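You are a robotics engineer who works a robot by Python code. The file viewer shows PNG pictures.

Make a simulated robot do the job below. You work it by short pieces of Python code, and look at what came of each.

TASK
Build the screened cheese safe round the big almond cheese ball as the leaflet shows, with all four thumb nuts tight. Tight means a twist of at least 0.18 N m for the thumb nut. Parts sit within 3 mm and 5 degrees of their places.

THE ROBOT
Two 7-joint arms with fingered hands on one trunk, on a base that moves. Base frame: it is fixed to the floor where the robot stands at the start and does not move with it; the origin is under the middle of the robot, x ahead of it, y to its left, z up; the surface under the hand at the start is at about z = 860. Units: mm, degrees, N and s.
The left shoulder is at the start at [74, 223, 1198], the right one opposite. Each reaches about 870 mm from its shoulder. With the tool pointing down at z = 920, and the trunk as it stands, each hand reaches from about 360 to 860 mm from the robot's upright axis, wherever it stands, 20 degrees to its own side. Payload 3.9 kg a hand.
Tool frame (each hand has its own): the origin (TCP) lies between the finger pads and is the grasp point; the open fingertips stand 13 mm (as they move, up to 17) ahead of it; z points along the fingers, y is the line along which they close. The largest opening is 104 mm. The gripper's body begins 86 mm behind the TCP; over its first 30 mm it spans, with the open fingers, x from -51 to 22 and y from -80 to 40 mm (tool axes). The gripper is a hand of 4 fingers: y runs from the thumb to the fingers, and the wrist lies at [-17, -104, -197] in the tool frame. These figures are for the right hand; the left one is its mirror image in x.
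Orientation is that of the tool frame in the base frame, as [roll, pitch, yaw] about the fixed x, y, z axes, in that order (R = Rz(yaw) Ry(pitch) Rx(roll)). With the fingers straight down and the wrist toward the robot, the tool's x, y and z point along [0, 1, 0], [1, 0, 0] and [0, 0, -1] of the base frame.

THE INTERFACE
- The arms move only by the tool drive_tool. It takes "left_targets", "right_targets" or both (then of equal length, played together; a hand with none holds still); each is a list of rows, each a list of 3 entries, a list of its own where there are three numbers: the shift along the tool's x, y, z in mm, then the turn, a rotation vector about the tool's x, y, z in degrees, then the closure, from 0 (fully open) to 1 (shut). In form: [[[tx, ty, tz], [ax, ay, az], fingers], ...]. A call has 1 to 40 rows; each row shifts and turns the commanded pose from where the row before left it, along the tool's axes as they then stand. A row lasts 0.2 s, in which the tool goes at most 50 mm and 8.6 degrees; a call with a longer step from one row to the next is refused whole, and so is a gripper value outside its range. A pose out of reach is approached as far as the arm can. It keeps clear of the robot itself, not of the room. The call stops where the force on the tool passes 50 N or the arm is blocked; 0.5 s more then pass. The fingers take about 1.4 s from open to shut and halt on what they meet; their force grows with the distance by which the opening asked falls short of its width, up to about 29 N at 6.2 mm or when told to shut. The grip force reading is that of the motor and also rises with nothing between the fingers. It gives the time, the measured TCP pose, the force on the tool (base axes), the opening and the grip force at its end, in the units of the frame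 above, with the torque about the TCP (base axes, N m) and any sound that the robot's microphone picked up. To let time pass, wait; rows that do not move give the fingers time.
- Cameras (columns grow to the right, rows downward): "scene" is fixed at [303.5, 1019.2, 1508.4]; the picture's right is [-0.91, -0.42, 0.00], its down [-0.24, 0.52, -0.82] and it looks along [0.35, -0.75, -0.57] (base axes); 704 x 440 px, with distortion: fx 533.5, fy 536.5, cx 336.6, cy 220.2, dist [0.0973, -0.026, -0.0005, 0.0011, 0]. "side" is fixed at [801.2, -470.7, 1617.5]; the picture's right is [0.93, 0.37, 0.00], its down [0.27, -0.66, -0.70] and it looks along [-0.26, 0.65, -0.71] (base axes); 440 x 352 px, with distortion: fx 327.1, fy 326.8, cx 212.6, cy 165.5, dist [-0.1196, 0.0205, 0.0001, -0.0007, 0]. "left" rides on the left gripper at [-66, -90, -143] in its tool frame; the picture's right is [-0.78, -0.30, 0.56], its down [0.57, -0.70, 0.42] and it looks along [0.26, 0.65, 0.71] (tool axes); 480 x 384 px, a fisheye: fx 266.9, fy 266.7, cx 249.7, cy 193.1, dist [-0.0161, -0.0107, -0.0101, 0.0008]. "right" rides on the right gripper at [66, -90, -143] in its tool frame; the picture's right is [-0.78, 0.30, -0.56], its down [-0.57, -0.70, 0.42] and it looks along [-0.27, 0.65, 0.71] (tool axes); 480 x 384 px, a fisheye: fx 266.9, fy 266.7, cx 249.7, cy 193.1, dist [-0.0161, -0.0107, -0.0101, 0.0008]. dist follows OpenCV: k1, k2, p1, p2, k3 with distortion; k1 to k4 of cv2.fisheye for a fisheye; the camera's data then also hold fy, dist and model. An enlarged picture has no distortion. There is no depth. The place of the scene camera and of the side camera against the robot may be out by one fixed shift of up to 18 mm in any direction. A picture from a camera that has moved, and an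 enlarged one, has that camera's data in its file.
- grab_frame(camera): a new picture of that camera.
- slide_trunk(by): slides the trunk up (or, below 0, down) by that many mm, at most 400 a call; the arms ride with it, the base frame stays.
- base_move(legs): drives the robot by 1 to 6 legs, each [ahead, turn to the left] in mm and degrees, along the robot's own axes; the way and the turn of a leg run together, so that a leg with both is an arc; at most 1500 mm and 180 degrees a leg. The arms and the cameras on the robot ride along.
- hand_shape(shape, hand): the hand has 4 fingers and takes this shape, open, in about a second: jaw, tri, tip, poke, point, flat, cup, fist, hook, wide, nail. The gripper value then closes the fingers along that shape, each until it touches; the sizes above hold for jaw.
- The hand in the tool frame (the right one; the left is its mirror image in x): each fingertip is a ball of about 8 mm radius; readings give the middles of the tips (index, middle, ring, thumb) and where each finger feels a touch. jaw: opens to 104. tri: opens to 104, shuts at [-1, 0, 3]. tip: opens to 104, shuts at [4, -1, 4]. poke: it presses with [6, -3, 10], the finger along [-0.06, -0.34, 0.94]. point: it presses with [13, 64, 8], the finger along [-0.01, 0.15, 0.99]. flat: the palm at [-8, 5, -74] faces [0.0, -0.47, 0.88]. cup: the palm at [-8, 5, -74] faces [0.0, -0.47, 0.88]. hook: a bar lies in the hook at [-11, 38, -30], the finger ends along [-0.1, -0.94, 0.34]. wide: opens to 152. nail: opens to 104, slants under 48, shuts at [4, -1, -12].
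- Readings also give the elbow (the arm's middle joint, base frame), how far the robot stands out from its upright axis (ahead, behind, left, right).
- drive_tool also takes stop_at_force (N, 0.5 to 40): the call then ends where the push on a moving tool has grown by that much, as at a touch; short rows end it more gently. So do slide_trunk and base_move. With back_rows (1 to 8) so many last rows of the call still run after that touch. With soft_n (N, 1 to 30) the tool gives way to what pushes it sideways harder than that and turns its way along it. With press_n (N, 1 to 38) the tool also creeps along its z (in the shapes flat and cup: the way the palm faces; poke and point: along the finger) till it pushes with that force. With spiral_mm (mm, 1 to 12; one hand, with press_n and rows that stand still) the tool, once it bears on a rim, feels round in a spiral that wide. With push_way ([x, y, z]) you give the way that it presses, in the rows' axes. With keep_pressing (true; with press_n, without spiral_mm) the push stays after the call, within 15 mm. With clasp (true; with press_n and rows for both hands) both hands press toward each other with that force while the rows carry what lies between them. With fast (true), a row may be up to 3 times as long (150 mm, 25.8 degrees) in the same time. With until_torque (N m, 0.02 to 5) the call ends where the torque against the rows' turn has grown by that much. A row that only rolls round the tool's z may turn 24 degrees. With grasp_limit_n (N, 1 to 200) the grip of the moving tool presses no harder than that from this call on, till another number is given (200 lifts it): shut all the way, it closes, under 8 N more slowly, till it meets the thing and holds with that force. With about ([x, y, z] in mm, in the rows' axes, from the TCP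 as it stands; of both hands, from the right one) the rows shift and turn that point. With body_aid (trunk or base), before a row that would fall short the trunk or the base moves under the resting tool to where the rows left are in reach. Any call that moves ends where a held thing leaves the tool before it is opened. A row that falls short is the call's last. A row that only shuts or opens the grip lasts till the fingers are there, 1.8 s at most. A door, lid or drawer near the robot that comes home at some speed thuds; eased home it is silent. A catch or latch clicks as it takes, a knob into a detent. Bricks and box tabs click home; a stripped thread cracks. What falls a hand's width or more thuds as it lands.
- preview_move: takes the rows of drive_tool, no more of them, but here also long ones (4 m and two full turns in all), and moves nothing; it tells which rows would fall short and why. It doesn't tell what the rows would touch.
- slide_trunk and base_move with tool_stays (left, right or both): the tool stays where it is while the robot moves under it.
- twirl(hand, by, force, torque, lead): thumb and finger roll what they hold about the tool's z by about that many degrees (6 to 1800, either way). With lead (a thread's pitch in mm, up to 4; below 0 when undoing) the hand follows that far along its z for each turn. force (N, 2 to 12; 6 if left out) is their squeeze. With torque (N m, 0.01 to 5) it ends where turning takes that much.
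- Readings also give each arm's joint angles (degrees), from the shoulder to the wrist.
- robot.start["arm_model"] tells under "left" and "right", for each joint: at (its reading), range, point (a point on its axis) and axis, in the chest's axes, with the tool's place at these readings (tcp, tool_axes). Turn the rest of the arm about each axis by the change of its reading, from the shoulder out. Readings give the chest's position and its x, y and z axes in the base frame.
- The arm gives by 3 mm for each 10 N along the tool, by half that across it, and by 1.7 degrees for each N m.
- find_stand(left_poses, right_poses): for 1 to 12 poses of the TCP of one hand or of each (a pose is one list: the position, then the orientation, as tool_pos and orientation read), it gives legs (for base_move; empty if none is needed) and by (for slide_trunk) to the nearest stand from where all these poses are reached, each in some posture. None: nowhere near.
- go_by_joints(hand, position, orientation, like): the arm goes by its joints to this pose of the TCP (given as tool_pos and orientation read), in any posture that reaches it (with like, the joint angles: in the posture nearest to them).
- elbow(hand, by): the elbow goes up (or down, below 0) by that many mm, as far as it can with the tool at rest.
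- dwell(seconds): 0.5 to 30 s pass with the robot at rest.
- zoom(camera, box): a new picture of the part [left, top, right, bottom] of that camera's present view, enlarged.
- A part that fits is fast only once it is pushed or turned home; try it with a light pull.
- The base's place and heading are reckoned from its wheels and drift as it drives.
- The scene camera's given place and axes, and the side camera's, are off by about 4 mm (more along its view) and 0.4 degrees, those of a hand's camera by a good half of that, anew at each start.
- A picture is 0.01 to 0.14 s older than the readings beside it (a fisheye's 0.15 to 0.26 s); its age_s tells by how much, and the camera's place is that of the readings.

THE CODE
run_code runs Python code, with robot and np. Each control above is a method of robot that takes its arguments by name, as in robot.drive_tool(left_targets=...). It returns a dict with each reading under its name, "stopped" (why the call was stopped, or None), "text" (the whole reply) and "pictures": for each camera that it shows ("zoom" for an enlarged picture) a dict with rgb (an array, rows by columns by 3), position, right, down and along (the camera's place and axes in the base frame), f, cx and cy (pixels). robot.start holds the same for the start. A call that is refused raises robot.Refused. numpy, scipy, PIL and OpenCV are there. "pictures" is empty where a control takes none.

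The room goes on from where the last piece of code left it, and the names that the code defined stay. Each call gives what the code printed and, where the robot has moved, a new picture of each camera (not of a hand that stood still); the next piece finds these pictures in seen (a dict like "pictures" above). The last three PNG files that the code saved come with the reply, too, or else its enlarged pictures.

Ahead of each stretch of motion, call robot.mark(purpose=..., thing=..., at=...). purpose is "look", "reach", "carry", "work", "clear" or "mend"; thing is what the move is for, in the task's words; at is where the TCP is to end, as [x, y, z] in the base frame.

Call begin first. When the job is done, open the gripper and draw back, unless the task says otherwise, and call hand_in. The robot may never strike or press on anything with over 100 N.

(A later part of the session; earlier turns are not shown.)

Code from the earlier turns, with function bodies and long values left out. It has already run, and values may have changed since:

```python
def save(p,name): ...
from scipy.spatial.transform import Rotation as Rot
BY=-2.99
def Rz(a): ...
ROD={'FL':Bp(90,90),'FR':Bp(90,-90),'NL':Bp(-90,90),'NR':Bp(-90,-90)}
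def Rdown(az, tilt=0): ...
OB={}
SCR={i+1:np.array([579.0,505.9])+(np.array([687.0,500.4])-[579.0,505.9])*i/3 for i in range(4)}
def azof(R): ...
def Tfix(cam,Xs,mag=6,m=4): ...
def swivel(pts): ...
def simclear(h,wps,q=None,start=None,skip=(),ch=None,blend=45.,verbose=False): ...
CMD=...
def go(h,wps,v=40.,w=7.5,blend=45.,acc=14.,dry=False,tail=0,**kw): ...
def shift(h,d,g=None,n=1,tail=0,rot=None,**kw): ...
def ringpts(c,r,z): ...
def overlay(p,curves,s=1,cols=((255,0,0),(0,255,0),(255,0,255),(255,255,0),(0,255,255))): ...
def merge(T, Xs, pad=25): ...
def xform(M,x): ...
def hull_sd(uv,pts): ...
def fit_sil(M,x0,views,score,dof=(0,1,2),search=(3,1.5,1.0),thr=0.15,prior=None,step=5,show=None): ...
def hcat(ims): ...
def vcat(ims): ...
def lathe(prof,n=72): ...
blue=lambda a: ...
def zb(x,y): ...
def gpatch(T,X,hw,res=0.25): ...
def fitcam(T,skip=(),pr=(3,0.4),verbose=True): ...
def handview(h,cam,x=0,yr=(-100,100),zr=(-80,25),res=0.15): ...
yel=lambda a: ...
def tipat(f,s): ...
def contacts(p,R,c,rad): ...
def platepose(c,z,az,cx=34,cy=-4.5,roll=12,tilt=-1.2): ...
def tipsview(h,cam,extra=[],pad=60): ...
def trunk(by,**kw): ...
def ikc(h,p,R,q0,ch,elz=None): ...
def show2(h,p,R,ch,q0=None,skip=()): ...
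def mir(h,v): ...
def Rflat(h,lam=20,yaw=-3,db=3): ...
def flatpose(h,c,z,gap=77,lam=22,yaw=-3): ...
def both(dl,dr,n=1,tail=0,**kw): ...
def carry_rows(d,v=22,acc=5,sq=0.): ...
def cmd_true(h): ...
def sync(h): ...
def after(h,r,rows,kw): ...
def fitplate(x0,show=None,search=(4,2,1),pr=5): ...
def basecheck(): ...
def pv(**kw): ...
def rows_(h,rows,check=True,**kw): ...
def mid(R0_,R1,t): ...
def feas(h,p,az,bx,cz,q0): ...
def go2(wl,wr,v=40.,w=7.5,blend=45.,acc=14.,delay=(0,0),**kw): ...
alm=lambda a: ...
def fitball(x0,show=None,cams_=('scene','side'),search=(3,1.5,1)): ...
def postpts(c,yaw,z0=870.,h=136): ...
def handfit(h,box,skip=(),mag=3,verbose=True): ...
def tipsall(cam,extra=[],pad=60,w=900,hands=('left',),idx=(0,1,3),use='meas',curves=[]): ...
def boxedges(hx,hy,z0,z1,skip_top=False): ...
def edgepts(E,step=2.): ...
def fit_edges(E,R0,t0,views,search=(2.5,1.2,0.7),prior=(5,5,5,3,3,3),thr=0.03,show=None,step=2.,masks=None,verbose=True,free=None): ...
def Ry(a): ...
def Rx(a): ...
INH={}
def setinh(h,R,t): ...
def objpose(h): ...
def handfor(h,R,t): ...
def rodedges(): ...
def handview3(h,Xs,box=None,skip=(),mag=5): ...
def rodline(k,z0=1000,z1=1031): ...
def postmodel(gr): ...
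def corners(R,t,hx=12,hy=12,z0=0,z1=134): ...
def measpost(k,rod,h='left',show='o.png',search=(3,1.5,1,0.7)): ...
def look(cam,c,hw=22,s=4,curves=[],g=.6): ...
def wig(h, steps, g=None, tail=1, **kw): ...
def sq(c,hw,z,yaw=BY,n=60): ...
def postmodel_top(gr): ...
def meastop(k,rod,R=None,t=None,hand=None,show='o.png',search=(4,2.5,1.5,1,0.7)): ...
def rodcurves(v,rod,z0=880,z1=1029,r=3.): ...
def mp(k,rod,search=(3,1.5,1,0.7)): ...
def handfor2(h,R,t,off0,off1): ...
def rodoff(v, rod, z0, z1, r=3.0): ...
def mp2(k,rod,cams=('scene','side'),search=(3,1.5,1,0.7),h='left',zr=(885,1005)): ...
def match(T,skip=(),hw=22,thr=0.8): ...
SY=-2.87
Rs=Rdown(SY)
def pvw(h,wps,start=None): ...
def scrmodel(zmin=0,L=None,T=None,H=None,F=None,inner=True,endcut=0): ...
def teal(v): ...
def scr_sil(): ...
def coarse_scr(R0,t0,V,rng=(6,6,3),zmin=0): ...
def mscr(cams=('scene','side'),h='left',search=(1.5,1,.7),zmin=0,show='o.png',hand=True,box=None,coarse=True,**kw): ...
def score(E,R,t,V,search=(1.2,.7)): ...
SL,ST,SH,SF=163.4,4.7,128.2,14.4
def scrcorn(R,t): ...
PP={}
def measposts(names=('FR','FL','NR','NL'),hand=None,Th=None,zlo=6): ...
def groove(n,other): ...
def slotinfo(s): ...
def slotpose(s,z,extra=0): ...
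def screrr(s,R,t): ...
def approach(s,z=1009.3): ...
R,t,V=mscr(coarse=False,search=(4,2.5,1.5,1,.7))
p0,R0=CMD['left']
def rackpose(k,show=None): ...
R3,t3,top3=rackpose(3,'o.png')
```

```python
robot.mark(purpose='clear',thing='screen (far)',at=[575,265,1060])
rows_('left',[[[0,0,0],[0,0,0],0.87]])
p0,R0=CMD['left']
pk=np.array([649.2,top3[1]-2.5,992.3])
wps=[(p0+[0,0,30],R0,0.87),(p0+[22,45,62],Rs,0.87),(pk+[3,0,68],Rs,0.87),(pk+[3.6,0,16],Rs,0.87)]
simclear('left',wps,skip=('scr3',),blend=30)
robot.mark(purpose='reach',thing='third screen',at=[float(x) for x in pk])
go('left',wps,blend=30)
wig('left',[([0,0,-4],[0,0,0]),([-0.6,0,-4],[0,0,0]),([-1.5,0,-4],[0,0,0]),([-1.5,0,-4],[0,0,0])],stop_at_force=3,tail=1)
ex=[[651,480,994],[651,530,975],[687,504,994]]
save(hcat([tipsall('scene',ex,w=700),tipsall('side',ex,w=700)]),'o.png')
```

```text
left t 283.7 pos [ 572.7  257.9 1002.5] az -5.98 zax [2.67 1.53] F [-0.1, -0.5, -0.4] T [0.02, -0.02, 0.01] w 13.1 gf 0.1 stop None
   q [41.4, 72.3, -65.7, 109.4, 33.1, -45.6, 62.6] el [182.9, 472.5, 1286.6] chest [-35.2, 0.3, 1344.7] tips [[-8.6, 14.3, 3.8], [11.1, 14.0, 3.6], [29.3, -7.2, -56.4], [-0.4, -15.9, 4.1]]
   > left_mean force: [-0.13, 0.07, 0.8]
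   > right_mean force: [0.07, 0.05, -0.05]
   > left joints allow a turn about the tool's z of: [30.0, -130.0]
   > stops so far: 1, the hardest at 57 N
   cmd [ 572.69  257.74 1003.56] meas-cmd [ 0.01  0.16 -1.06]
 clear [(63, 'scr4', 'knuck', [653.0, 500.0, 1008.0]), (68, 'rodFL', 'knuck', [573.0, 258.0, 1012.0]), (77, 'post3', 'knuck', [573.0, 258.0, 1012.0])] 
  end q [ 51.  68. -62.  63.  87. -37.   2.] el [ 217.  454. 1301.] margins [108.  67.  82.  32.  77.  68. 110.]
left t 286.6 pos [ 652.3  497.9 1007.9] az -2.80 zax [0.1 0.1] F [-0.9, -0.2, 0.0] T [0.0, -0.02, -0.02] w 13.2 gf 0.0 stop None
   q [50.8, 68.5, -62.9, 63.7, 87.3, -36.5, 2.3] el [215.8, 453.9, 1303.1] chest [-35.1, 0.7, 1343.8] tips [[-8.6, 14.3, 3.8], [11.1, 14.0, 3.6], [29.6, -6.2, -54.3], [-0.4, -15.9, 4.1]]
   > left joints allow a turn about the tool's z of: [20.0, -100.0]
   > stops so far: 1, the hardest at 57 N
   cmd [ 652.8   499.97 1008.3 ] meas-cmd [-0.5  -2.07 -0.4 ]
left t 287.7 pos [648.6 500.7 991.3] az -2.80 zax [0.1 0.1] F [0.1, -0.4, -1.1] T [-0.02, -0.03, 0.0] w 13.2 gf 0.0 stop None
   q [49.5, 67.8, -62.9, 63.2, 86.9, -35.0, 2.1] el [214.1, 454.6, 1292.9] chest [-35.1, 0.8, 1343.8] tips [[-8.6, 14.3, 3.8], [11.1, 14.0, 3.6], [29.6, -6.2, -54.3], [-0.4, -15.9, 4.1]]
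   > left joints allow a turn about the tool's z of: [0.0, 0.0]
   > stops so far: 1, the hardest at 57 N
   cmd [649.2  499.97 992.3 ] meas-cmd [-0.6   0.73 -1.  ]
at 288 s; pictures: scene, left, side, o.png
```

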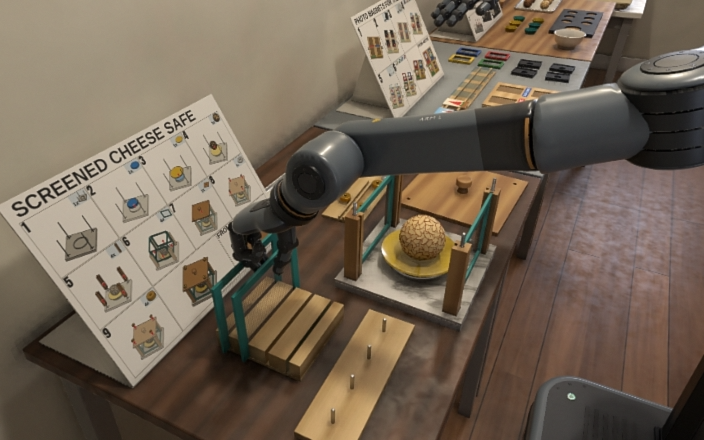

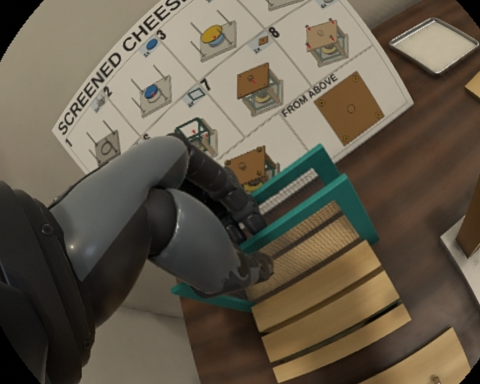

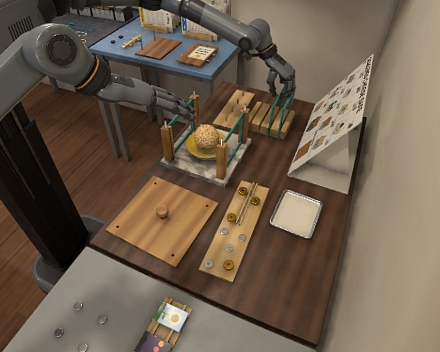

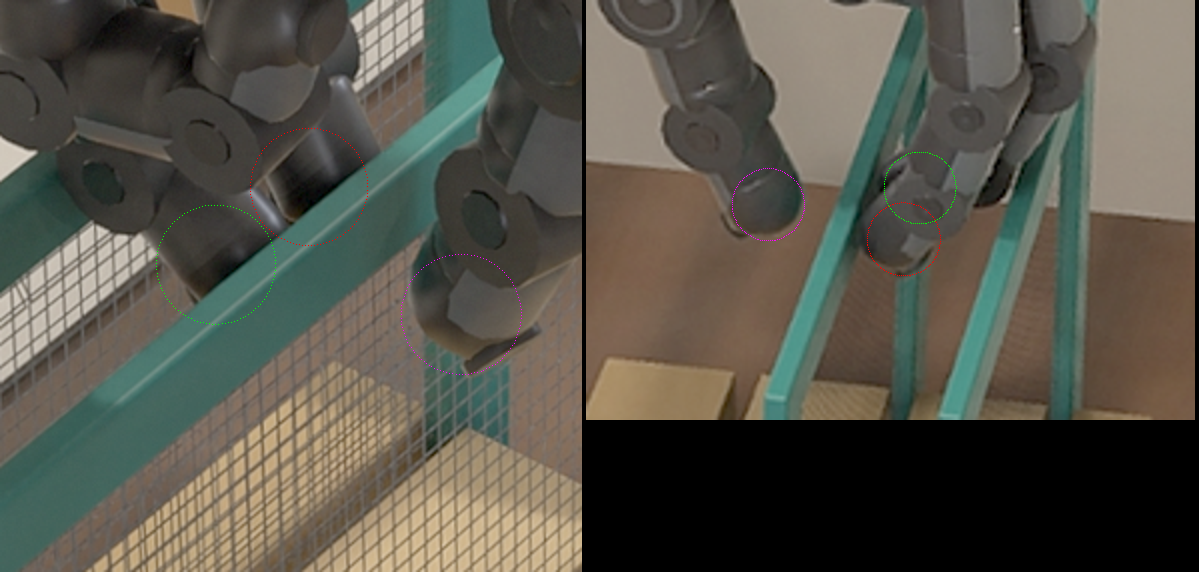

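```python
rows_('left',[[[0,0,0],[0,0,0],1.0]],grasp_limit_n=14)
Rh1=Rot.from_rotvec(np.radians([1.1,-2.6,0])).as_matrix()@Rdown(-6.3); Ri=Rh1.T@Rz(-2.8); ti=Rh1.T@np.array([1.4,2.0,-125.8])
INH['left']=(Ri,ti); del OB['scr3']
measposts(('FR','NR'))
Rt,tt=slotpose('right',1036.); print(slotinfo('right'))
ph,Rh=handfor2('left',Rt,tt,[1.5,1.5,0],[2.2,1.5,0]); p0,R0=CMD['left']; print(ph,azof(Rh),Rh[:,2]*57.3)
wps=[(p0+[0,0,50],R0,1.),(p0+[-3,-5,182],R0,1.),(ph+[0,0,8],Rh,1.),(ph,Rh,1.)]
simclear('left',wps,blend=22)
robot.mark(purpose='carry',thing='third screen to the right-hand slot',at=[float(x) for x in ph-[0,0,158]])
go('left',wps,blend=22,v=40,tail=3)
setinh('left',Rt,tt)
R,t,V=mscr(); screrr('right',R,t)
```

```text
left t 288.8 pos [648.7 500.5 991.5] az -2.90 zax [0.01 0.1 ] F [-0.2, -0.1, -0.4] T [0.06, -0.02, -0.09] w 0.1 gf 14.3 stop None
   q [49.5, 67.8, -62.9, 63.2, 86.9, -35.0, 2.1] el [214.9, 453.5, 1295.2] chest [-35.0, 0.7, 1343.8] tips [[-7.2, 7.2, 4.1], [10.6, 6.7, 4.4], [29.5, -6.7, -55.9], [-0.4, -10.6, 2.8]]
   > left_mean force: [-0.19, -0.08, 0.22]
   > left_touch: [[-7.2, 1.7, 3.5], [10.5, 2.2, 4.1], -, [0.2, -2.2, 2.8]]
   > right_mean force: [-0.25, 0.15, -0.21]
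   > left joints allow a turn about the tool's z of: [0.0, 0.0]
   > stops so far: 1, the hardest at 57 N
   cmd [649.2  499.97 992.3 ] meas-cmd [-0.5   0.53 -0.8 ]
FR foot [  0.74  -0.01 872.57] top [  -0.1     1.67 1006.56] yaw -3.04
NR foot [  0.18  -0.42 873.53] top [  -0.22   -0.13 1007.53] yaw -3.59
(array([ 477.19,  173.75, 1007.03]), np.float64(87.69038726479502), np.float64(166.04414405136876))
[ 474.4   172.06 1161.9 ] -95.83927393709143 [  1.12  -2.59 -57.23]
 clear [(56, 'scr4', 'knuck', [649.0, 500.0, 1001.0]), (122, 'rodFL', 'cam', [649.0, 500.0, 1001.0]), (134, 'post3', 'cam', [649.0, 500.0, 1001.0])] 
  end q [ 56.  77. -47. 111. 122. -70. -55.] el [ 200.  471. 1352.] margins [110.  58.  84.  33.  42.  45. 117.]
left t 293.6 pos [ 474.1  171.5 1161.7] az -95.76 zax [ 1.26 -2.44] F [0.5, -0.4, -0.8] T [-0.05, 0.01, -0.02] w 0.1 gf 13.8 stop None
   q [56.0, 77.1, -47.0, 111.3, 121.5, -69.3, -54.4] el [198.3, 470.5, 1352.6] chest [-34.5, 0.9, 1346.1] tips [[-7.1, 8.0, 3.6], [11.5, 6.4, 4.5], [29.2, -3.9, -65.1], [0.6, -8.7, 3.1]]
   > left_mean force: [0.2, -0.15, -0.29]
   > left_touch: [[-8.0, 2.8, 2.9], [10.8, 1.1, 3.8], -, [-0.4, -2.9, 2.7]]
   > right_mean force: [0.28, 0.11, 0.03]
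   > left joints allow a turn about the tool's z of: [140.0, -190.0]
   > stops so far: 1, the hardest at 57 N
   cmd [ 474.4   172.06 1161.9 ] meas-cmd [-0.3  -0.56 -0.2 ]
cam fit [ 1.29  1.02  0.83  0.12  0.34 -0.14] n 10 inl 9 med 0.15
origin [ 480.94  172.46 1034.67] rot [  1.11  -0.2  -88.75] inl [(319, 496), (250, 418), (356, 482)]
  end FR across -3.94 gap to groove bottom -2.30 above top 29.75
  end NR across 6.21 gap to groove bottom 5.29 above top 25.53
  across dir [-0.04 -1.  ] top centre minus slot [ 1.25 -0.88] bottom [   3.75   -1.29 1034.67]
at 294 s; pictures: scene, left, side
```

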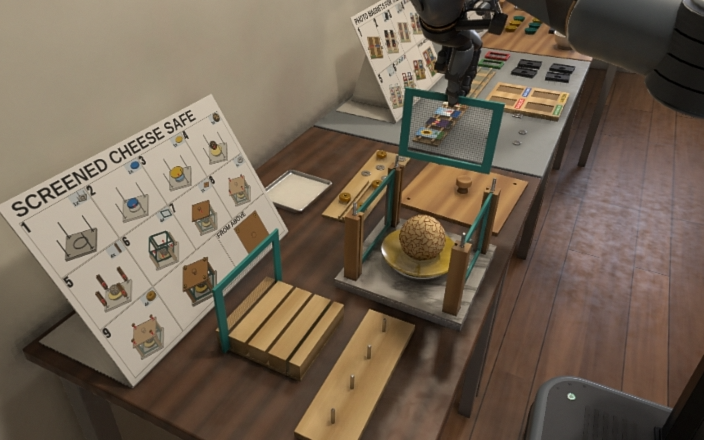

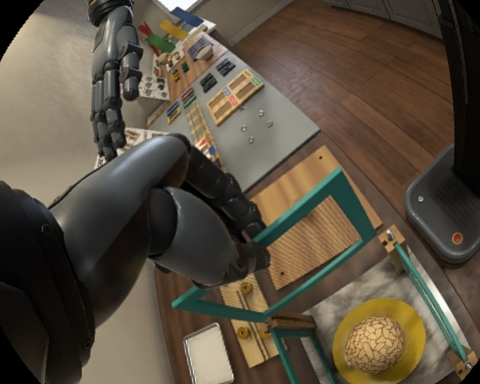

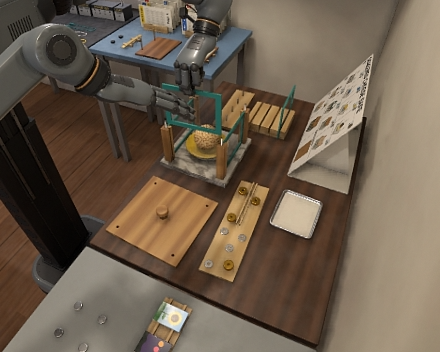

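```python
PP['FR']=(Rz(BY),np.r_[ROD['FR'][:2],873.8])
measposts(('FR','NR')); print(slotinfo('right'))
PPf=dict(PP); measposts(('FR','NR'),hand='left'); print(slotinfo('right'))
R,t,V=mscr(coarse=False); screrr('right',R,t)
```

```text
FR foot [  0.49   0.87 873.66] top [   0.38    0.22 1007.66] yaw -3.18
NR foot [  0.16  -0.26 873.52] top [  -0.17   -0.03 1007.52] yaw -3.74
(array([ 477.46,  173.07, 1007.6 ]), np.float64(87.16526794817378), np.float64(166.54067927081198))
cam fit [ 1.26  1.07  0.8   0.11  0.34 -0.14] n 10 inl 9 med 0.15
FR foot [  0.52   0.79 873.75] top [   0.39    0.5  1007.75] yaw -3.08
cam fit [ 1.25  1.05  0.8   0.11  0.34 -0.14] n 10 inl 9 med 0.15
NR foot [  0.25  -0.47 873.45] top [  -0.14   -0.04 1007.45] yaw -3.69
(array([ 477.48,  173.21, 1007.61]), np.float64(87.25794864798863), np.float64(166.50216334667292))
cam fit [ 1.29  1.04  0.83  0.11  0.34 -0.15] n 10 inl 9 med 0.15
origin [ 481.04  172.48 1034.61] rot [  1.09  -0.19 -88.79] inl [(353, 471), (261, 390), (349, 488)]
  end FR across -5.08 gap to groove bottom -1.84 above top 28.42
  end NR across 6.18 gap to groove bottom 5.36 above top 25.57
  across dir [-0.05 -1.  ] top centre minus slot [ 1.11 -0.35] bottom [   3.57   -0.73 1034.61]
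at 294 s; pictures: none, as the robot has not moved
```

```python
Rt,tt=slotpose('right',1033.); pa,Ra=handfor('left',Rt,tt)
Rt,tt=slotpose('right',1010.); ph,Rh=handfor('left',Rt,tt)
go('left',[(pa,Ra,1.),(ph,Rh,1.)],v=12,w=2.5,acc=6,blend=4,tail=3)
def small(name='o.png',w=1500):
    from PIL import Image
    im=Image.open(name); 
    if im.width>w: im.resize((w,int(im.height*w/im.width)),Image.LANCZOS).save(name)
R,t,V=mscr(coarse=False,search=(2.5,1.5,1,.7)); screrr('right',R,t); small()
R2,t2=fit_edges(scrmodel(),R,t,V[:2],search=(1,.7)); screrr('right',R2,t2)
```

```text
left t 295.5 pos [ 473.6  172.  1137.1] az -99.72 zax [-0.01 -2.43] F [0.1, 0.1, -0.3] T [-0.01, 0.02, 0.0] w 0.1 gf 13.8 stop None
   q [54.7, 74.1, -48.0, 108.8, 120.9, -71.5, -58.9] el [206.7, 464.8, 1340.6] chest [-34.4, 1.3, 1346.1] tips [[-7.1, 8.0, 3.6], [11.5, 6.4, 4.5], [29.2, -3.9, -65.1], [0.6, -8.7, 3.1]]
   > left_mean force: [-0.02, -0.04, -0.8]
   > left_touch: [[-8.2, 2.2, 3.4], [10.7, 0.8, 2.4], -, [0.3, -2.6, 2.4]]
   > right_mean force: [-0.11, -0.02, 0.1]
   > left joints allow a turn about the tool's z of: [140.0, -190.0]
   > stops so far: 1, the hardest at 57 N
   cmd [ 473.23  172.7  1137.4 ] meas-cmd [ 0.37 -0.7  -0.3 ]
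cam fit [0.86 0.66 1.46 0.17 0.31 0.01] n 9 inl 8 med 0.12
origin [ 477.04  172.14 1010.21] rot [  0.03  -0.07 -92.78] inl [(418, 527), (253, 462), (328, 493)]
  end FR across 1.14 gap to groove bottom 1.94 above top 2.50
  end NR across 1.03 gap to groove bottom 1.17 above top 2.70
  across dir [-0.05 -1.  ] top centre minus slot [-0.49 -0.9 ] bottom [  -0.44   -1.06 1010.21]
origin [ 477.13  172.15 1010.19] rot [  0.01  -0.09 -92.76] inl [(406, 557), (294, 458)]
  end FR across 1.10 gap to groove bottom 1.85 above top 2.47
  end NR across 1.04 gap to groove bottom 1.26 above top 2.70
  across dir [-0.05 -1.  ] top centre minus slot [-0.36 -0.87] bottom [  -0.35   -1.06 1010.19]
at 296 s; pictures: scene, left, side, o.png
```

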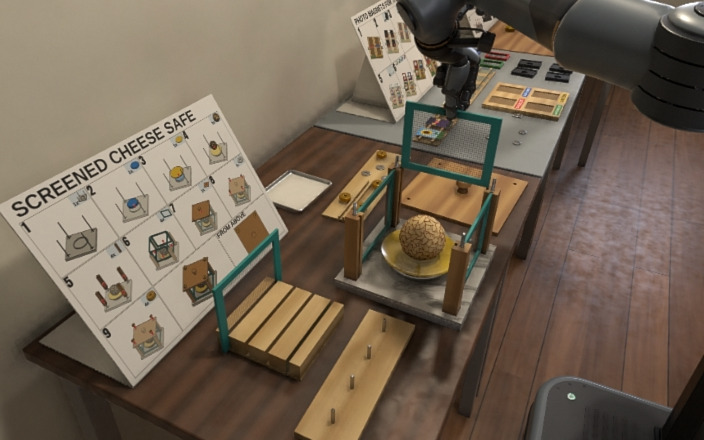

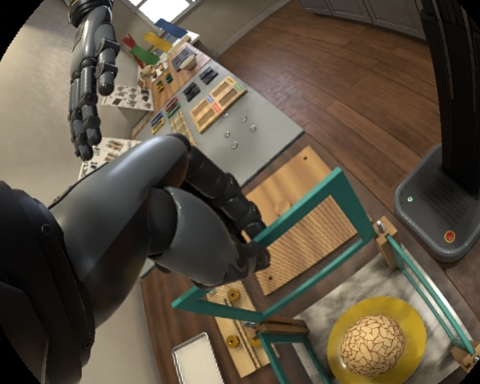

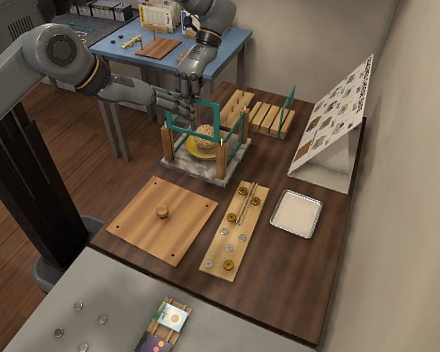

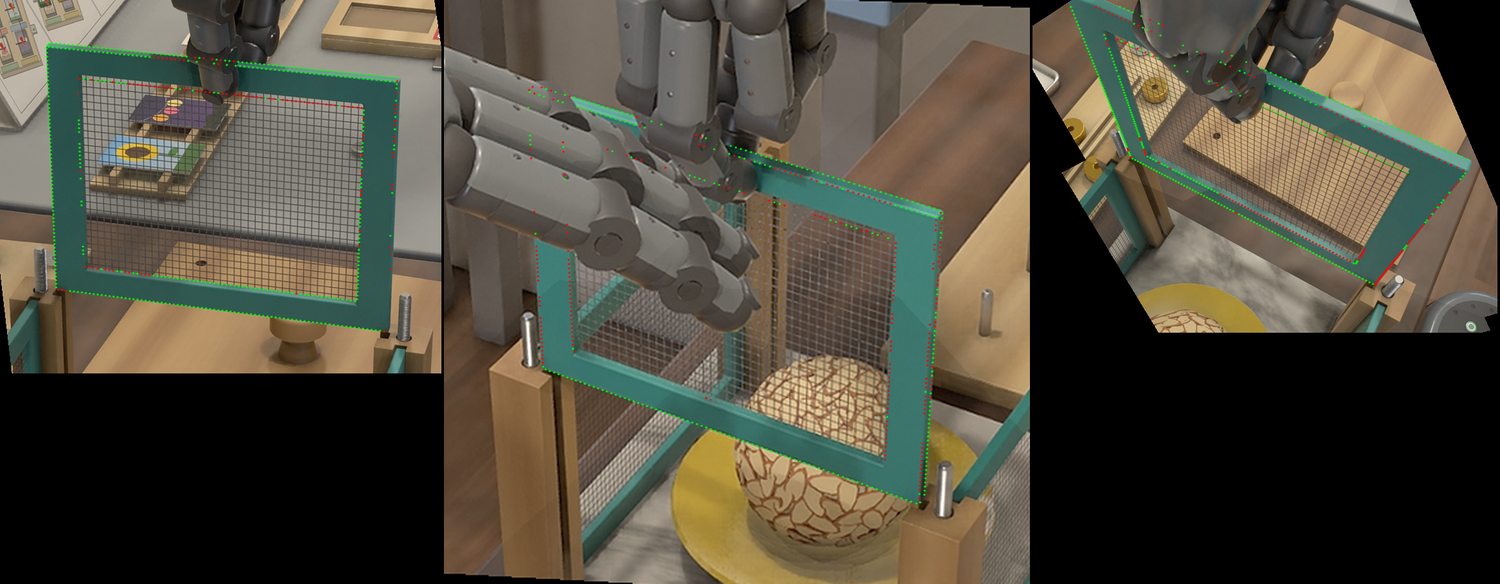

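```python
robot.mark(purpose='work',thing='third screen into the right-hand grooves',at=[474,174,1005])
wig('left',[([0.2,0.45,-0.8],[0,0,0])]*2+[([0,0.15,-0.5],[0,0,0])]*3+[([0,0,-1.5],[0,0,0])]*4,tail=2,stop_at_force=3)
R,t,V=mscr(coarse=False,search=(4,2.5,1.5,1,.7)); screrr('right',R,t); small()
```

```text
left t 297.9 pos [ 473.8  174.  1128.2] az -99.81 zax [-0.11 -2.42] F [0.1, -0.7, -0.3] T [0.01, -0.01, -0.04] w 0.1 gf 13.8 stop None
   q [53.9, 73.7, -48.3, 108.3, 120.3, -71.1, -59.7] el [208.9, 465.2, 1337.2] chest [-34.4, 1.2, 1346.1] tips [[-7.1, 8.0, 3.6], [11.5, 6.4, 4.5], [29.2, -3.9, -65.1], [0.6, -8.7, 3.1]]
   > left_mean force: [0.62, 0.55, 0.08]
   > left_touch: [[-7.1, 3.1, 3.3], [10.2, 1.1, 3.2], -, [0.2, -3.6, 2.8]]
   > right_mean force: [-0.36, -0.13, 0.19]
   > left joints allow a turn about the tool's z of: [140.0, -190.0]
   > stops so far: 1, the hardest at 57 N
   cmd [ 473.63  174.05 1128.3 ] meas-cmd [ 0.17 -0.05 -0.1 ]
cam fit [-0.27  2.3   2.25  0.1   0.33 -0.  ] n 9 inl 8 med 0.16
origin [ 477.43  173.6  1001.21] rot [  0.03  -0.43 -92.66] inl [(341, 504), (265, 406), (354, 468)]
  end FR across -0.51 gap to groove bottom 1.61 above top -6.50
  end NR across -0.28 gap to groove bottom 1.49 above top -6.31
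  across dir [-0.05 -1.  ] top centre minus slot [-0.06  1.37] bottom [  -0.04    0.4  1001.21]
at 298 s; pictures: scene, left, side, o.png
```

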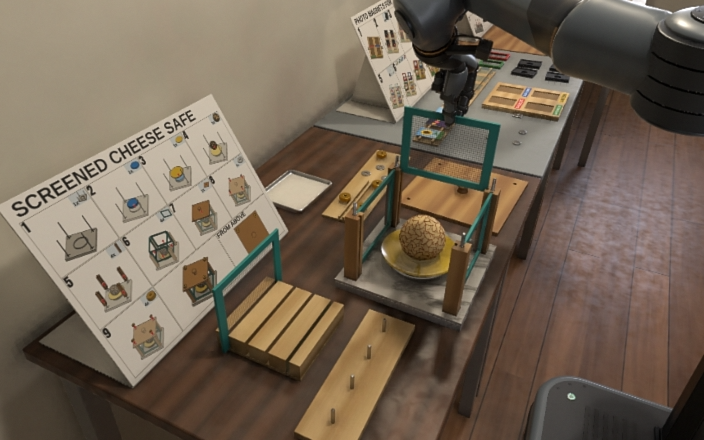

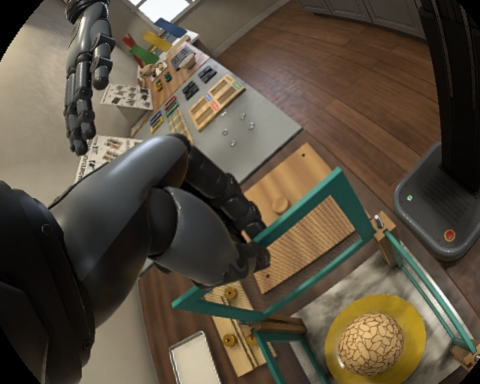

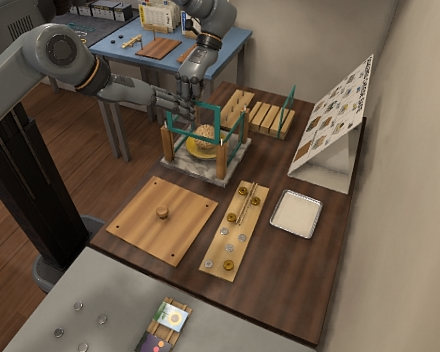

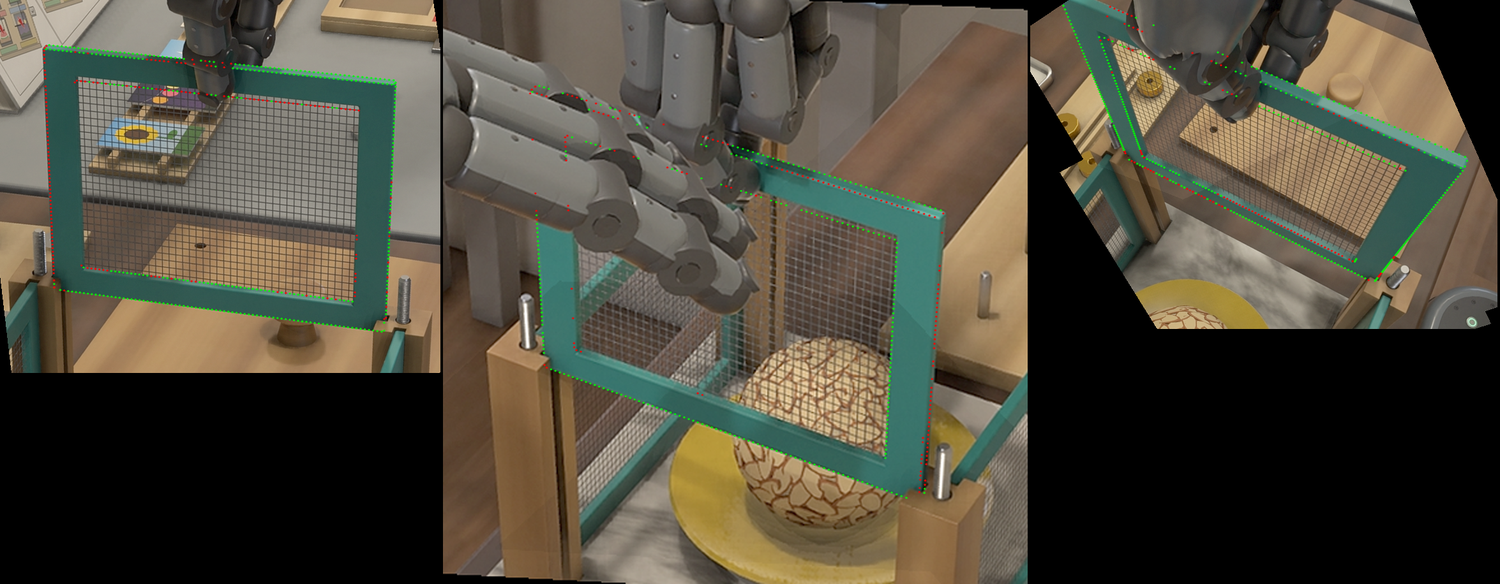

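```python
wig('left',[([0,-0.3,-5],[0.08,0,0])]*4+[([0,0,-5],[0,0,0])]*20+[([0,0,-2.6],[0,0,0]),([0,0,-1.5],[0,0,0])],tail=2,stop_at_force=4)
print(objpose('left')[1])
R4,t4,top4=rackpose(4,'o.png')
measposts(('FL','NL')); print(slotinfo('left'))
```

```text
left t 303.7 pos [ 473.6  172.4 1004.7] az -99.70 zax [-0.24 -1.99] F [-1.1, 0.3, 3.0] T [0.06, -0.03, -0.03] w 0.1 gf 14.0 stop None
   q [46.2, 65.5, -55.3, 101.9, 111.1, -63.5, -67.1] el [210.8, 452.1, 1287.5] chest [-36.4, 0.9, 1347.8] tips [[-7.1, 8.0, 3.6], [10.8, 4.8, 3.1], [29.2, -3.9, -65.1], [0.6, -8.7, 3.1]]
   > left_mean force: [-0.28, -0.05, 1.29]
   > left_touch: [[-8.2, 1.5, 2.1], [10.7, -0.1, 2.9], -, [1.0, -3.5, 3.8]]
   > right_mean force: [-0.17, 0.27, -0.21]
   > left joints allow a turn about the tool's z of: [140.0, -200.0]
   > stops so far: 1, the hardest at 57 N
   cmd [ 473.63  172.85 1004.2 ] meas-cmd [-0.03 -0.45  0.5 ]
[477.43 173.11 877.11]
origin [687.51 500.84 866.08] rot [-0.01 -0.32 -2.93] inl [(404, 448), (336, 444)]
top [686.8  500.89 994.28]
FL foot [  0.7   -0.5  873.97] top [   0.21    0.22 1007.96] yaw -2.51
NL foot [  0.29   1.16 873.73] top [   0.18    0.17 1007.72] yaw -2.63
(array([ 486.94,  352.96, 1007.83]), np.float64(86.97799737978443), np.float64(166.02307774178132))
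at 304 s; pictures: scene, left, side, o.png
```

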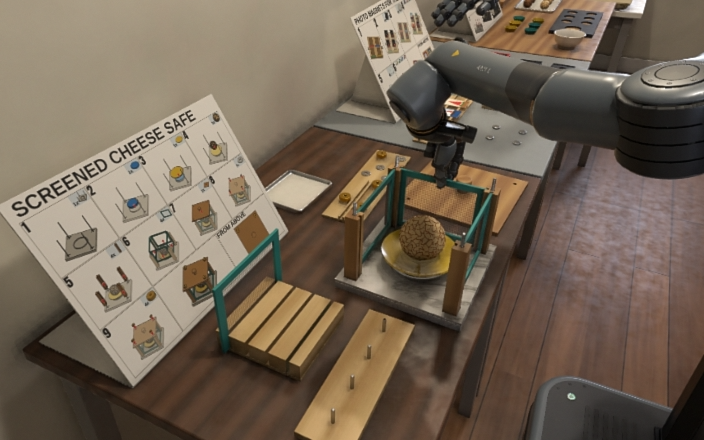

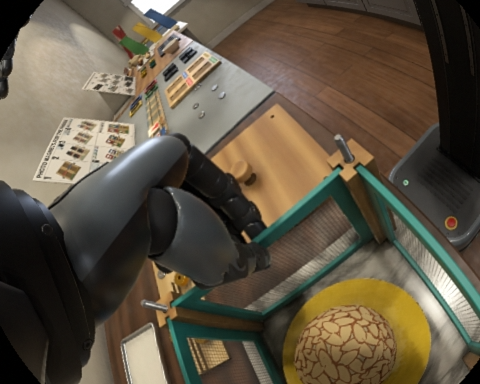

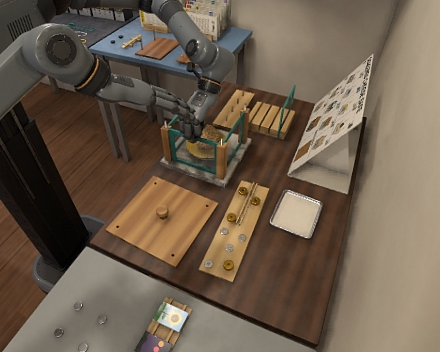

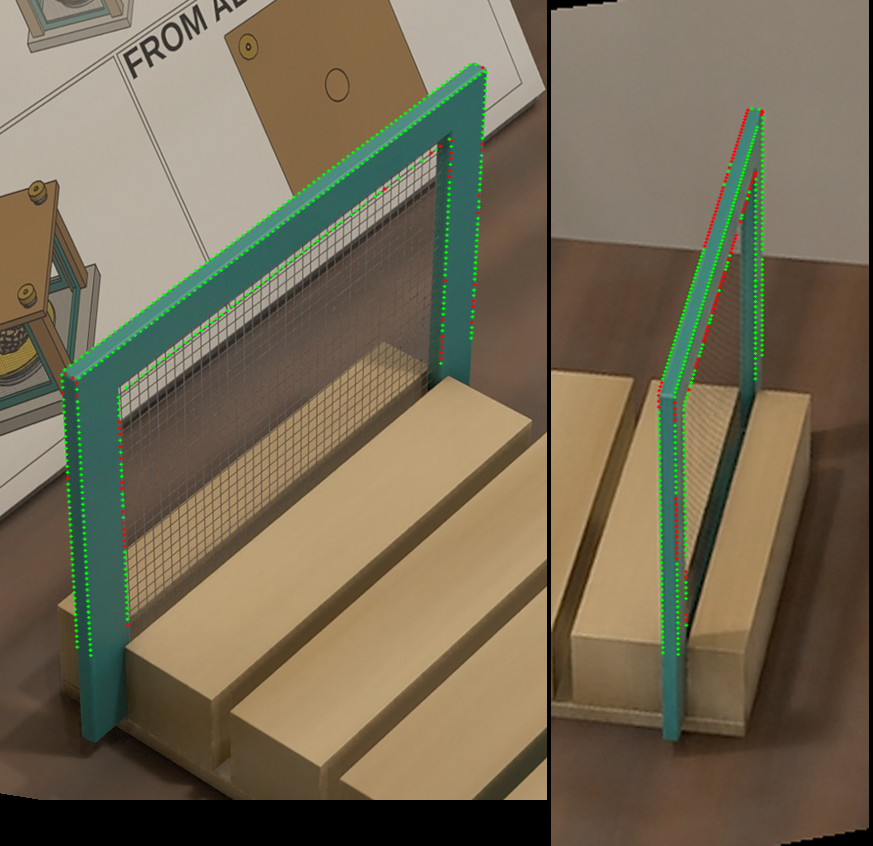

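```python
robot.mark(purpose='clear',thing='screen (right)',at=[485,190,1065])
rows_('left',[[[0,0,0],[0,0,0],0.84]])
p0,R0=CMD['left']
pk=np.r_[top4[:2]+[-1.2,-2.5],991.5]
wps=[(p0+[0,0,32],R0,0.84),(p0+[25,40,66],mid(R0,Rs,.12),0.8),(pk+[0,0,70],Rs,0.8),(pk,Rs,0.8)]
simclear('left',wps,skip=('scr4',),blend=30)
robot.mark(purpose='reach',thing='last screen',at=[float(x) for x in pk])
go('left',wps,blend=30,tail=1)
ex=[[687,480,994],[687,530,975]]
save(hcat([tipsall('scene',ex,w=600),tipsall('side',ex,w=600)]),'o.png')
```

```text
left t 305.2 pos [ 474.9  172.6 1004.8] az -99.70 zax [-0.34 -1.97] F [-0.4, 0.6, 0.1] T [0.01, 0.01, 0.01] w 18.1 gf 0.1 stop None
   q [46.1, 65.4, -55.4, 101.7, 111.1, -63.4, -67.2] el [210.8, 452.1, 1287.5] chest [-36.0, 1.1, 1347.8] tips [[-8.2, 15.9, 4.1], [11.0, 16.3, 4.3], [29.9, -6.8, -54.1], [-1.1, -16.8, 2.9]]
   > left_mean force: [-0.05, 0.08, 0.94]
   > right_mean force: [-0.09, -0.11, -0.11]
   > left joints allow a turn about the tool's z of: [140.0, -200.0]
   > stops so far: 1, the hardest at 57 N
   cmd [ 473.63  172.85 1004.2 ] meas-cmd [ 1.27 -0.25  0.6 ]
 clear [(71, 'rodFR', 'knuck', [475.0, 173.0, 1015.0]), (80, 'post4', 'knuck', [475.0, 173.0, 1015.0]), (86, 'rodFL', 'knuck', [584.0, 343.0, 1066.0])] 
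  end q [ 56.  55. -61.  42.  92. -39. -10.] el [ 262.  408. 1283.] margins [112.  70.  85.  40.  49.  50. 106.]
left t 309.4 pos [686.1 499.1 990.9] az -3.10 zax [ 0.29 -0.22] F [0.2, 0.5, -0.5] T [-0.02, 0.0, 0.02] w 21.8 gf 0.0 stop None
   q [55.7, 56.2, -60.9, 43.6, 91.9, -38.8, -10.2] el [261.6, 410.7, 1282.3] chest [-33.9, 0.2, 1343.2] tips [[-8.0, 18.5, 3.4], [10.9, 18.0, 4.3], [29.9, -6.8, -54.1], [0.7, -18.6, 2.2]]
   > left joints allow a turn about the tool's z of: [0.0, 0.0]
   > stops so far: 1, the hardest at 57 N
   cmd [685.6  498.39 991.5 ] meas-cmd [ 0.5   0.71 -0.6 ]
at 309 s; pictures: scene, left, side, o.png
```

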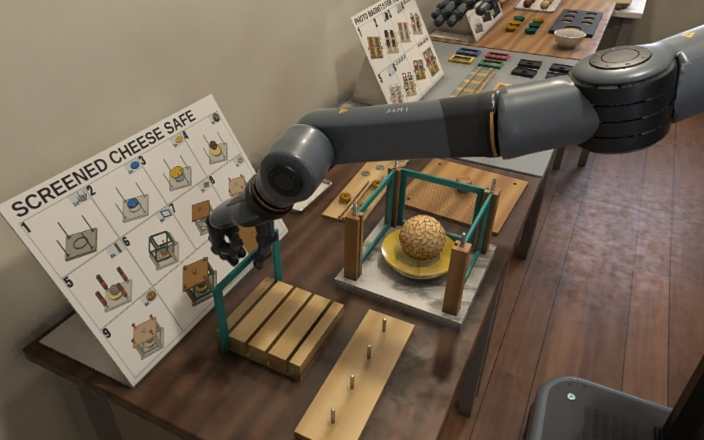

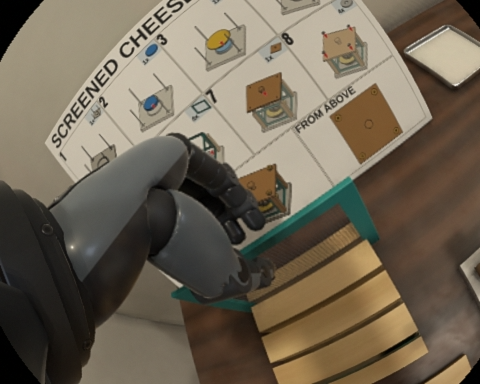

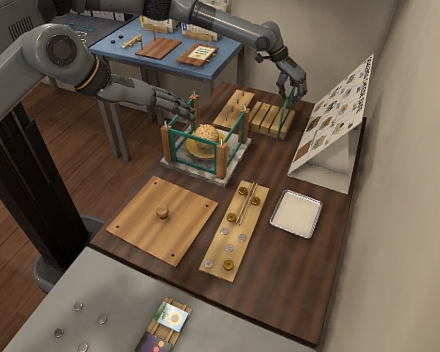

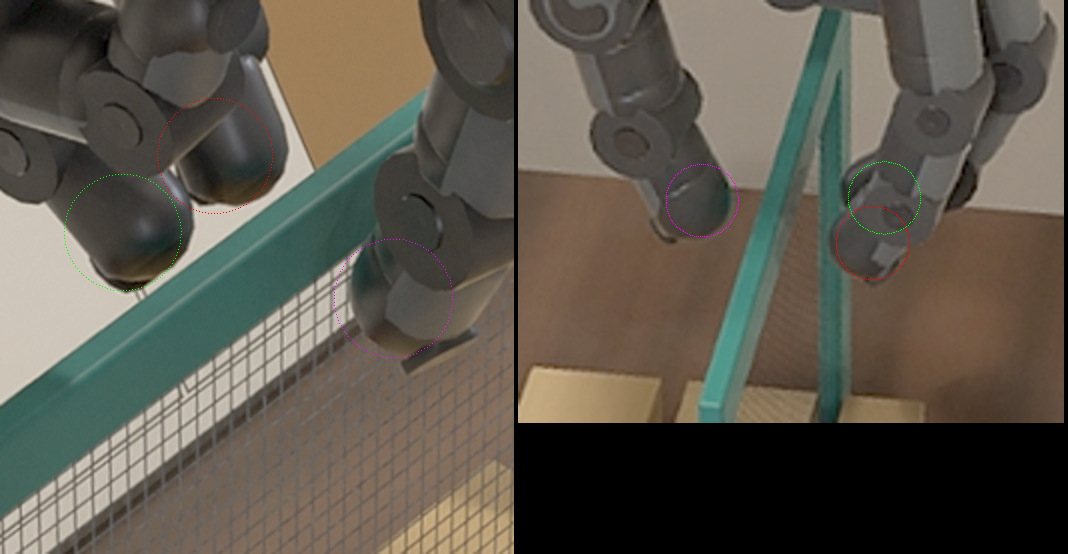

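```python
rows_('left',[[[0,0,0],[0,0,0],1.0]],grasp_limit_n=14)
del OB['scr4']
Rt,tt=slotpose('left',1036.)
Rh=Rot.from_rotvec(np.radians([-2.2,0,0])).as_matrix()@Rdown(-98.8); ph=tt+[-3.8,-0.4,126.5]
p0,R0=CMD['left']; print(ph,azof(Rh),Rh[:,2]*57.3)
wps=[(p0+[0,0,50],R0,1.),(p0+[-12,-8,182],R0,1.),(ph+[0,0,8],Rh,1.),(ph,Rh,1.)]
simclear('left',wps,blend=22)
robot.mark(purpose='carry',thing='last screen to the left-hand slot',at=[float(x) for x in ph-[0,0,158]])
go('left',wps,blend=22,v=40,tail=3)
setinh('left',Rt,tt)
R,t,V=mscr(); screrr('left',R,t); small()
```

```text
left t 311.1 pos [684.2 498.  990.3] az -3.10 zax [ 0.19 -0.11] F [0.4, 0.1, -0.3] T [-0.01, -0.01, -0.01] w 2.0 gf 13.9 stop None
   q [55.5, 56.5, -61.0, 44.3, 91.7, -38.7, -9.8] el [261.0, 412.0, 1283.4] chest [-34.1, 0.4, 1343.2] tips [[-7.4, 5.8, 3.9], [11.2, 5.3, 3.2], [30.8, -7.8, -59.2], [0.2, -11.2, 1.3]]
   > left_mean force: [-0.08, -0.17, -0.12]
   > left_touch: [[-7.7, 0.2, 3.3], [10.7, 0.0, 3.4], -, [0.0, -5.1, 1.8]]
   > right_mean force: [-0.01, 0.09, -0.24]
   > left joints allow a turn about the tool's z of: [0.0, 0.0]
   > stops so far: 1, the hardest at 57 N
   cmd [685.6  498.39 991.5 ] meas-cmd [-1.4  -0.39 -1.2 ]
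[ 483.14  352.56 1162.5 ] -98.80638940845068 [  0.    -2.2  -57.26]
 clear [(119, 'rodFL', 'cam', [684.0, 498.0, 1000.0]), (124, 'leaf', 'knuck', [684.0, 498.0, 1000.0]), (132, 'post3', 'cam', [684.0, 498.0, 1000.0])] 
  end q [ 51.  85. -43.  90. 131. -88. -81.] el [ 165.  488. 1365.] margins [106.  62.  85.  45.  33.  26.  91.]
left t 316.0 pos [ 483.8  351.9 1162.7] az -98.51 zax [ 0.   -2.02] F [-0.2, 0.0, -1.1] T [0.01, 0.01, 0.0] w 1.9 gf 14.0 stop None
   q [50.8, 84.9, -43.9, 90.0, 131.0, -87.3, -80.8] el [164.6, 487.4, 1367.2] chest [-35.6, 1.0, 1346.2] tips [[-7.4, 5.8, 3.9], [11.2, 5.3, 3.2], [30.0, -5.1, -64.4], [0.4, -9.5, 1.7]]
   > left_mean force: [-0.17, -0.15, -0.31]
   > left_touch: [[-6.5, 1.4, 4.1], [11.4, 0.1, 3.5], -, [0.3, -3.7, 2.1]]
   > right_mean force: [-0.13, -0.08, -0.15]
   > left joints allow a turn about the tool's z of: [110.0, -220.0]
   > stops so far: 1, the hardest at 57 N
   cmd [ 483.14  352.56 1162.5 ] meas-cmd [ 0.66 -0.66  0.2 ]
cam fit [1.17 1.   1.28 0.22 0.16 0.01] n 7 inl 5 med 0.24
origin [ 490.05  356.16 1037.86] rot [  1.47   1.1  -96.13] inl [(285, 576), (332, 444), (328, 479)]
  end FL across 1.11 gap to groove bottom -1.48 above top 32.03
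  end NL across -7.83 gap to groove bottom 4.40 above top 28.04
  across dir [-0.05 -1.  ] top centre minus slot [-0.42  1.1 ] bottom [   3.11    3.2  1037.86]
at 316 s; pictures: scene, left, side, o.png
```

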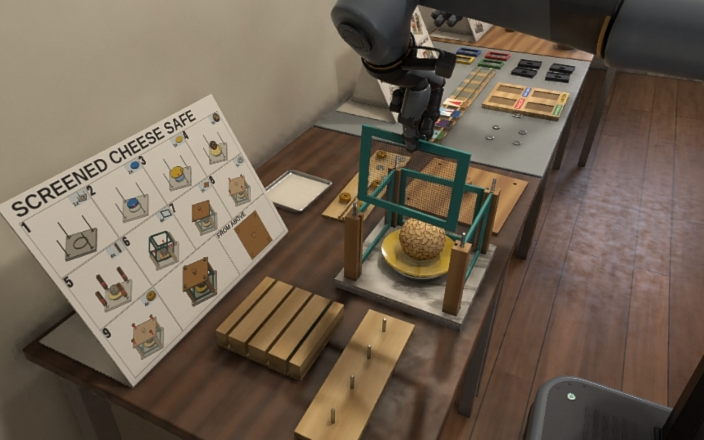

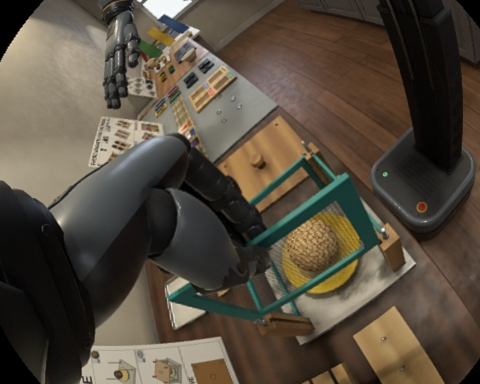

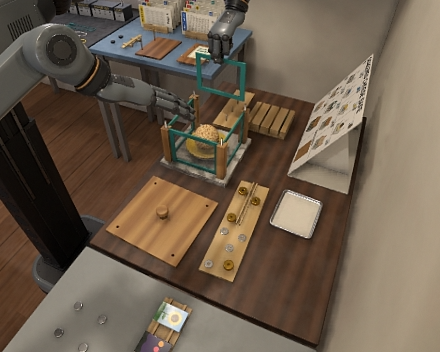

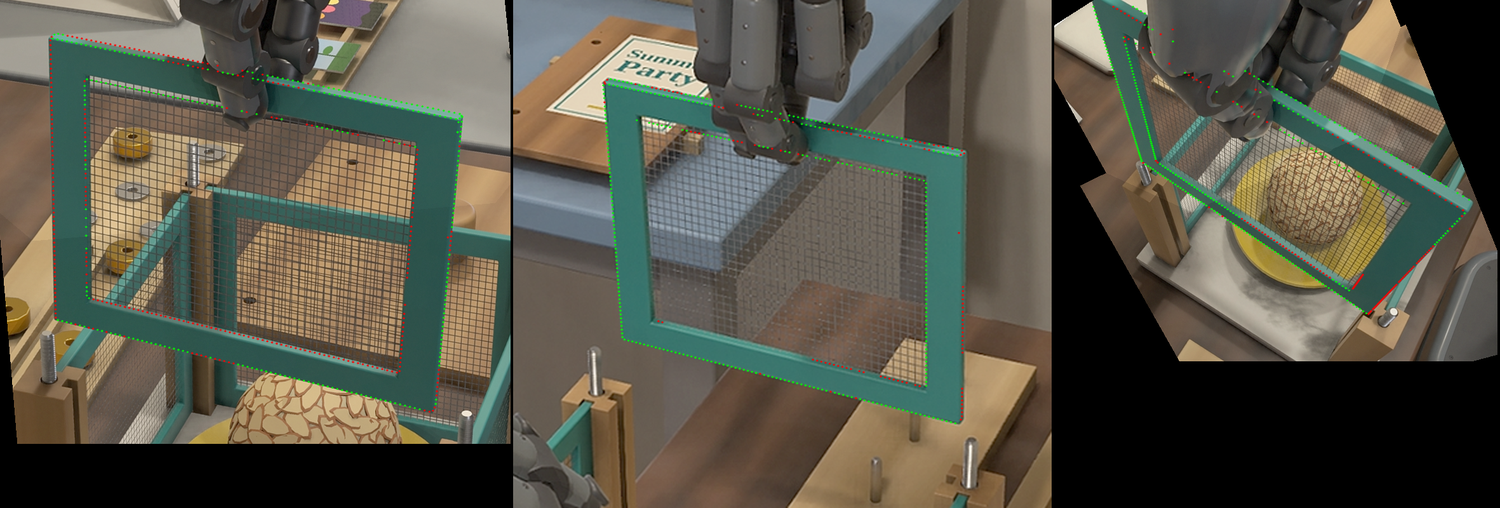

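```python
SL=163.9
Rt,tt=slotpose('left',1034.); pa,Ra=handfor('left',Rt,tt)
Rt,tt=slotpose('left',1010.); ph,Rh=handfor('left',Rt,tt)
go('left',[(pa,Ra,1.),(ph,Rh,1.)],v=12,w=2.5,acc=6,blend=4,tail=3)
R,t,V=mscr(coarse=False,search=(2.5,1.5,1,.7)); small()
measposts(('FL','NL'),hand='left'); screrr('left',R,t)
R2,t2=fit_edges(scrmodel(),R,t,V[:2],search=(1,.7)); screrr('left',R2,t2)
```

```text
left t 317.9 pos [ 483.6  351.8 1134.8] az -95.64 zax [-1.4  -2.97] F [-0.2, 0.0, -1.1] T [0.01, 0.0, -0.01] w 1.6 gf 14.3 stop None
   q [48.2, 83.6, -44.6, 89.3, 130.5, -84.2, -80.2] el [167.1, 486.7, 1361.5] chest [-35.6, 1.0, 1346.2] tips [[-7.4, 5.8, 3.9], [10.8, 5.8, 3.1], [29.9, -4.5, -63.9], [0.4, -9.5, 1.7]]
   > left_mean force: [0.41, -0.14, -0.3]
   > left_touch: [[-7.5, 1.1, 4.1], [10.8, 0.2, 2.5], -, [-0.6, -3.8, 3.7]]
   > right_mean force: [-0.12, -0.23, 0.11]
   > left joints allow a turn about the tool's z of: [110.0, -220.0]
   > stops so far: 1, the hardest at 57 N
   cmd [ 483.55  351.22 1134.82] meas-cmd [ 0.05  0.58 -0.02]
cam fit [ 1.11  0.78  1.97  0.16  0.21 -0.  ] n 6 inl 5 med 0.17
origin [ 485.7   354.08 1009.8 ] rot [ -0.7    0.63 -93.31] inl [(294, 545), (321, 472), (280, 442)]
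cam fit [ 1.1   0.78  1.96  0.16  0.21 -0.  ] n 6 inl 5 med 0.17
FL foot [  0.7   -0.14 873.81] top [   0.34   -0.35 1007.81] yaw -2.57
cam fit [1.09 0.78 1.96 0.16 0.21 0.  ] n 6 inl 5 med 0.17
NL foot [  0.55  -0.69 873.58] top [   0.19   -0.25 1007.58] yaw -2.53
  end FL across -1.20 gap to groove bottom 2.53 above top 1.01
  end NL across -1.86 gap to groove bottom -0.27 above top 3.19
  across dir [-0.05 -1.  ] top centre minus slot [0.18 0.11] bottom [  -1.31    1.6  1009.8 ]
origin [ 485.71  354.3  1009.7 ] rot [ -0.73   0.56 -93.13] inl [(412, 508), (333, 480)]
  end FL across -1.67 gap to groove bottom 2.52 above top 0.87
  end NL across -1.82 gap to groove bottom -0.26 above top 3.14
  across dir [-0.05 -1.  ] top centre minus slot [0.27 0.47] bottom [  -1.3     1.82 1009.7 ]
at 318 s; pictures: scene, left, side, o.png
```

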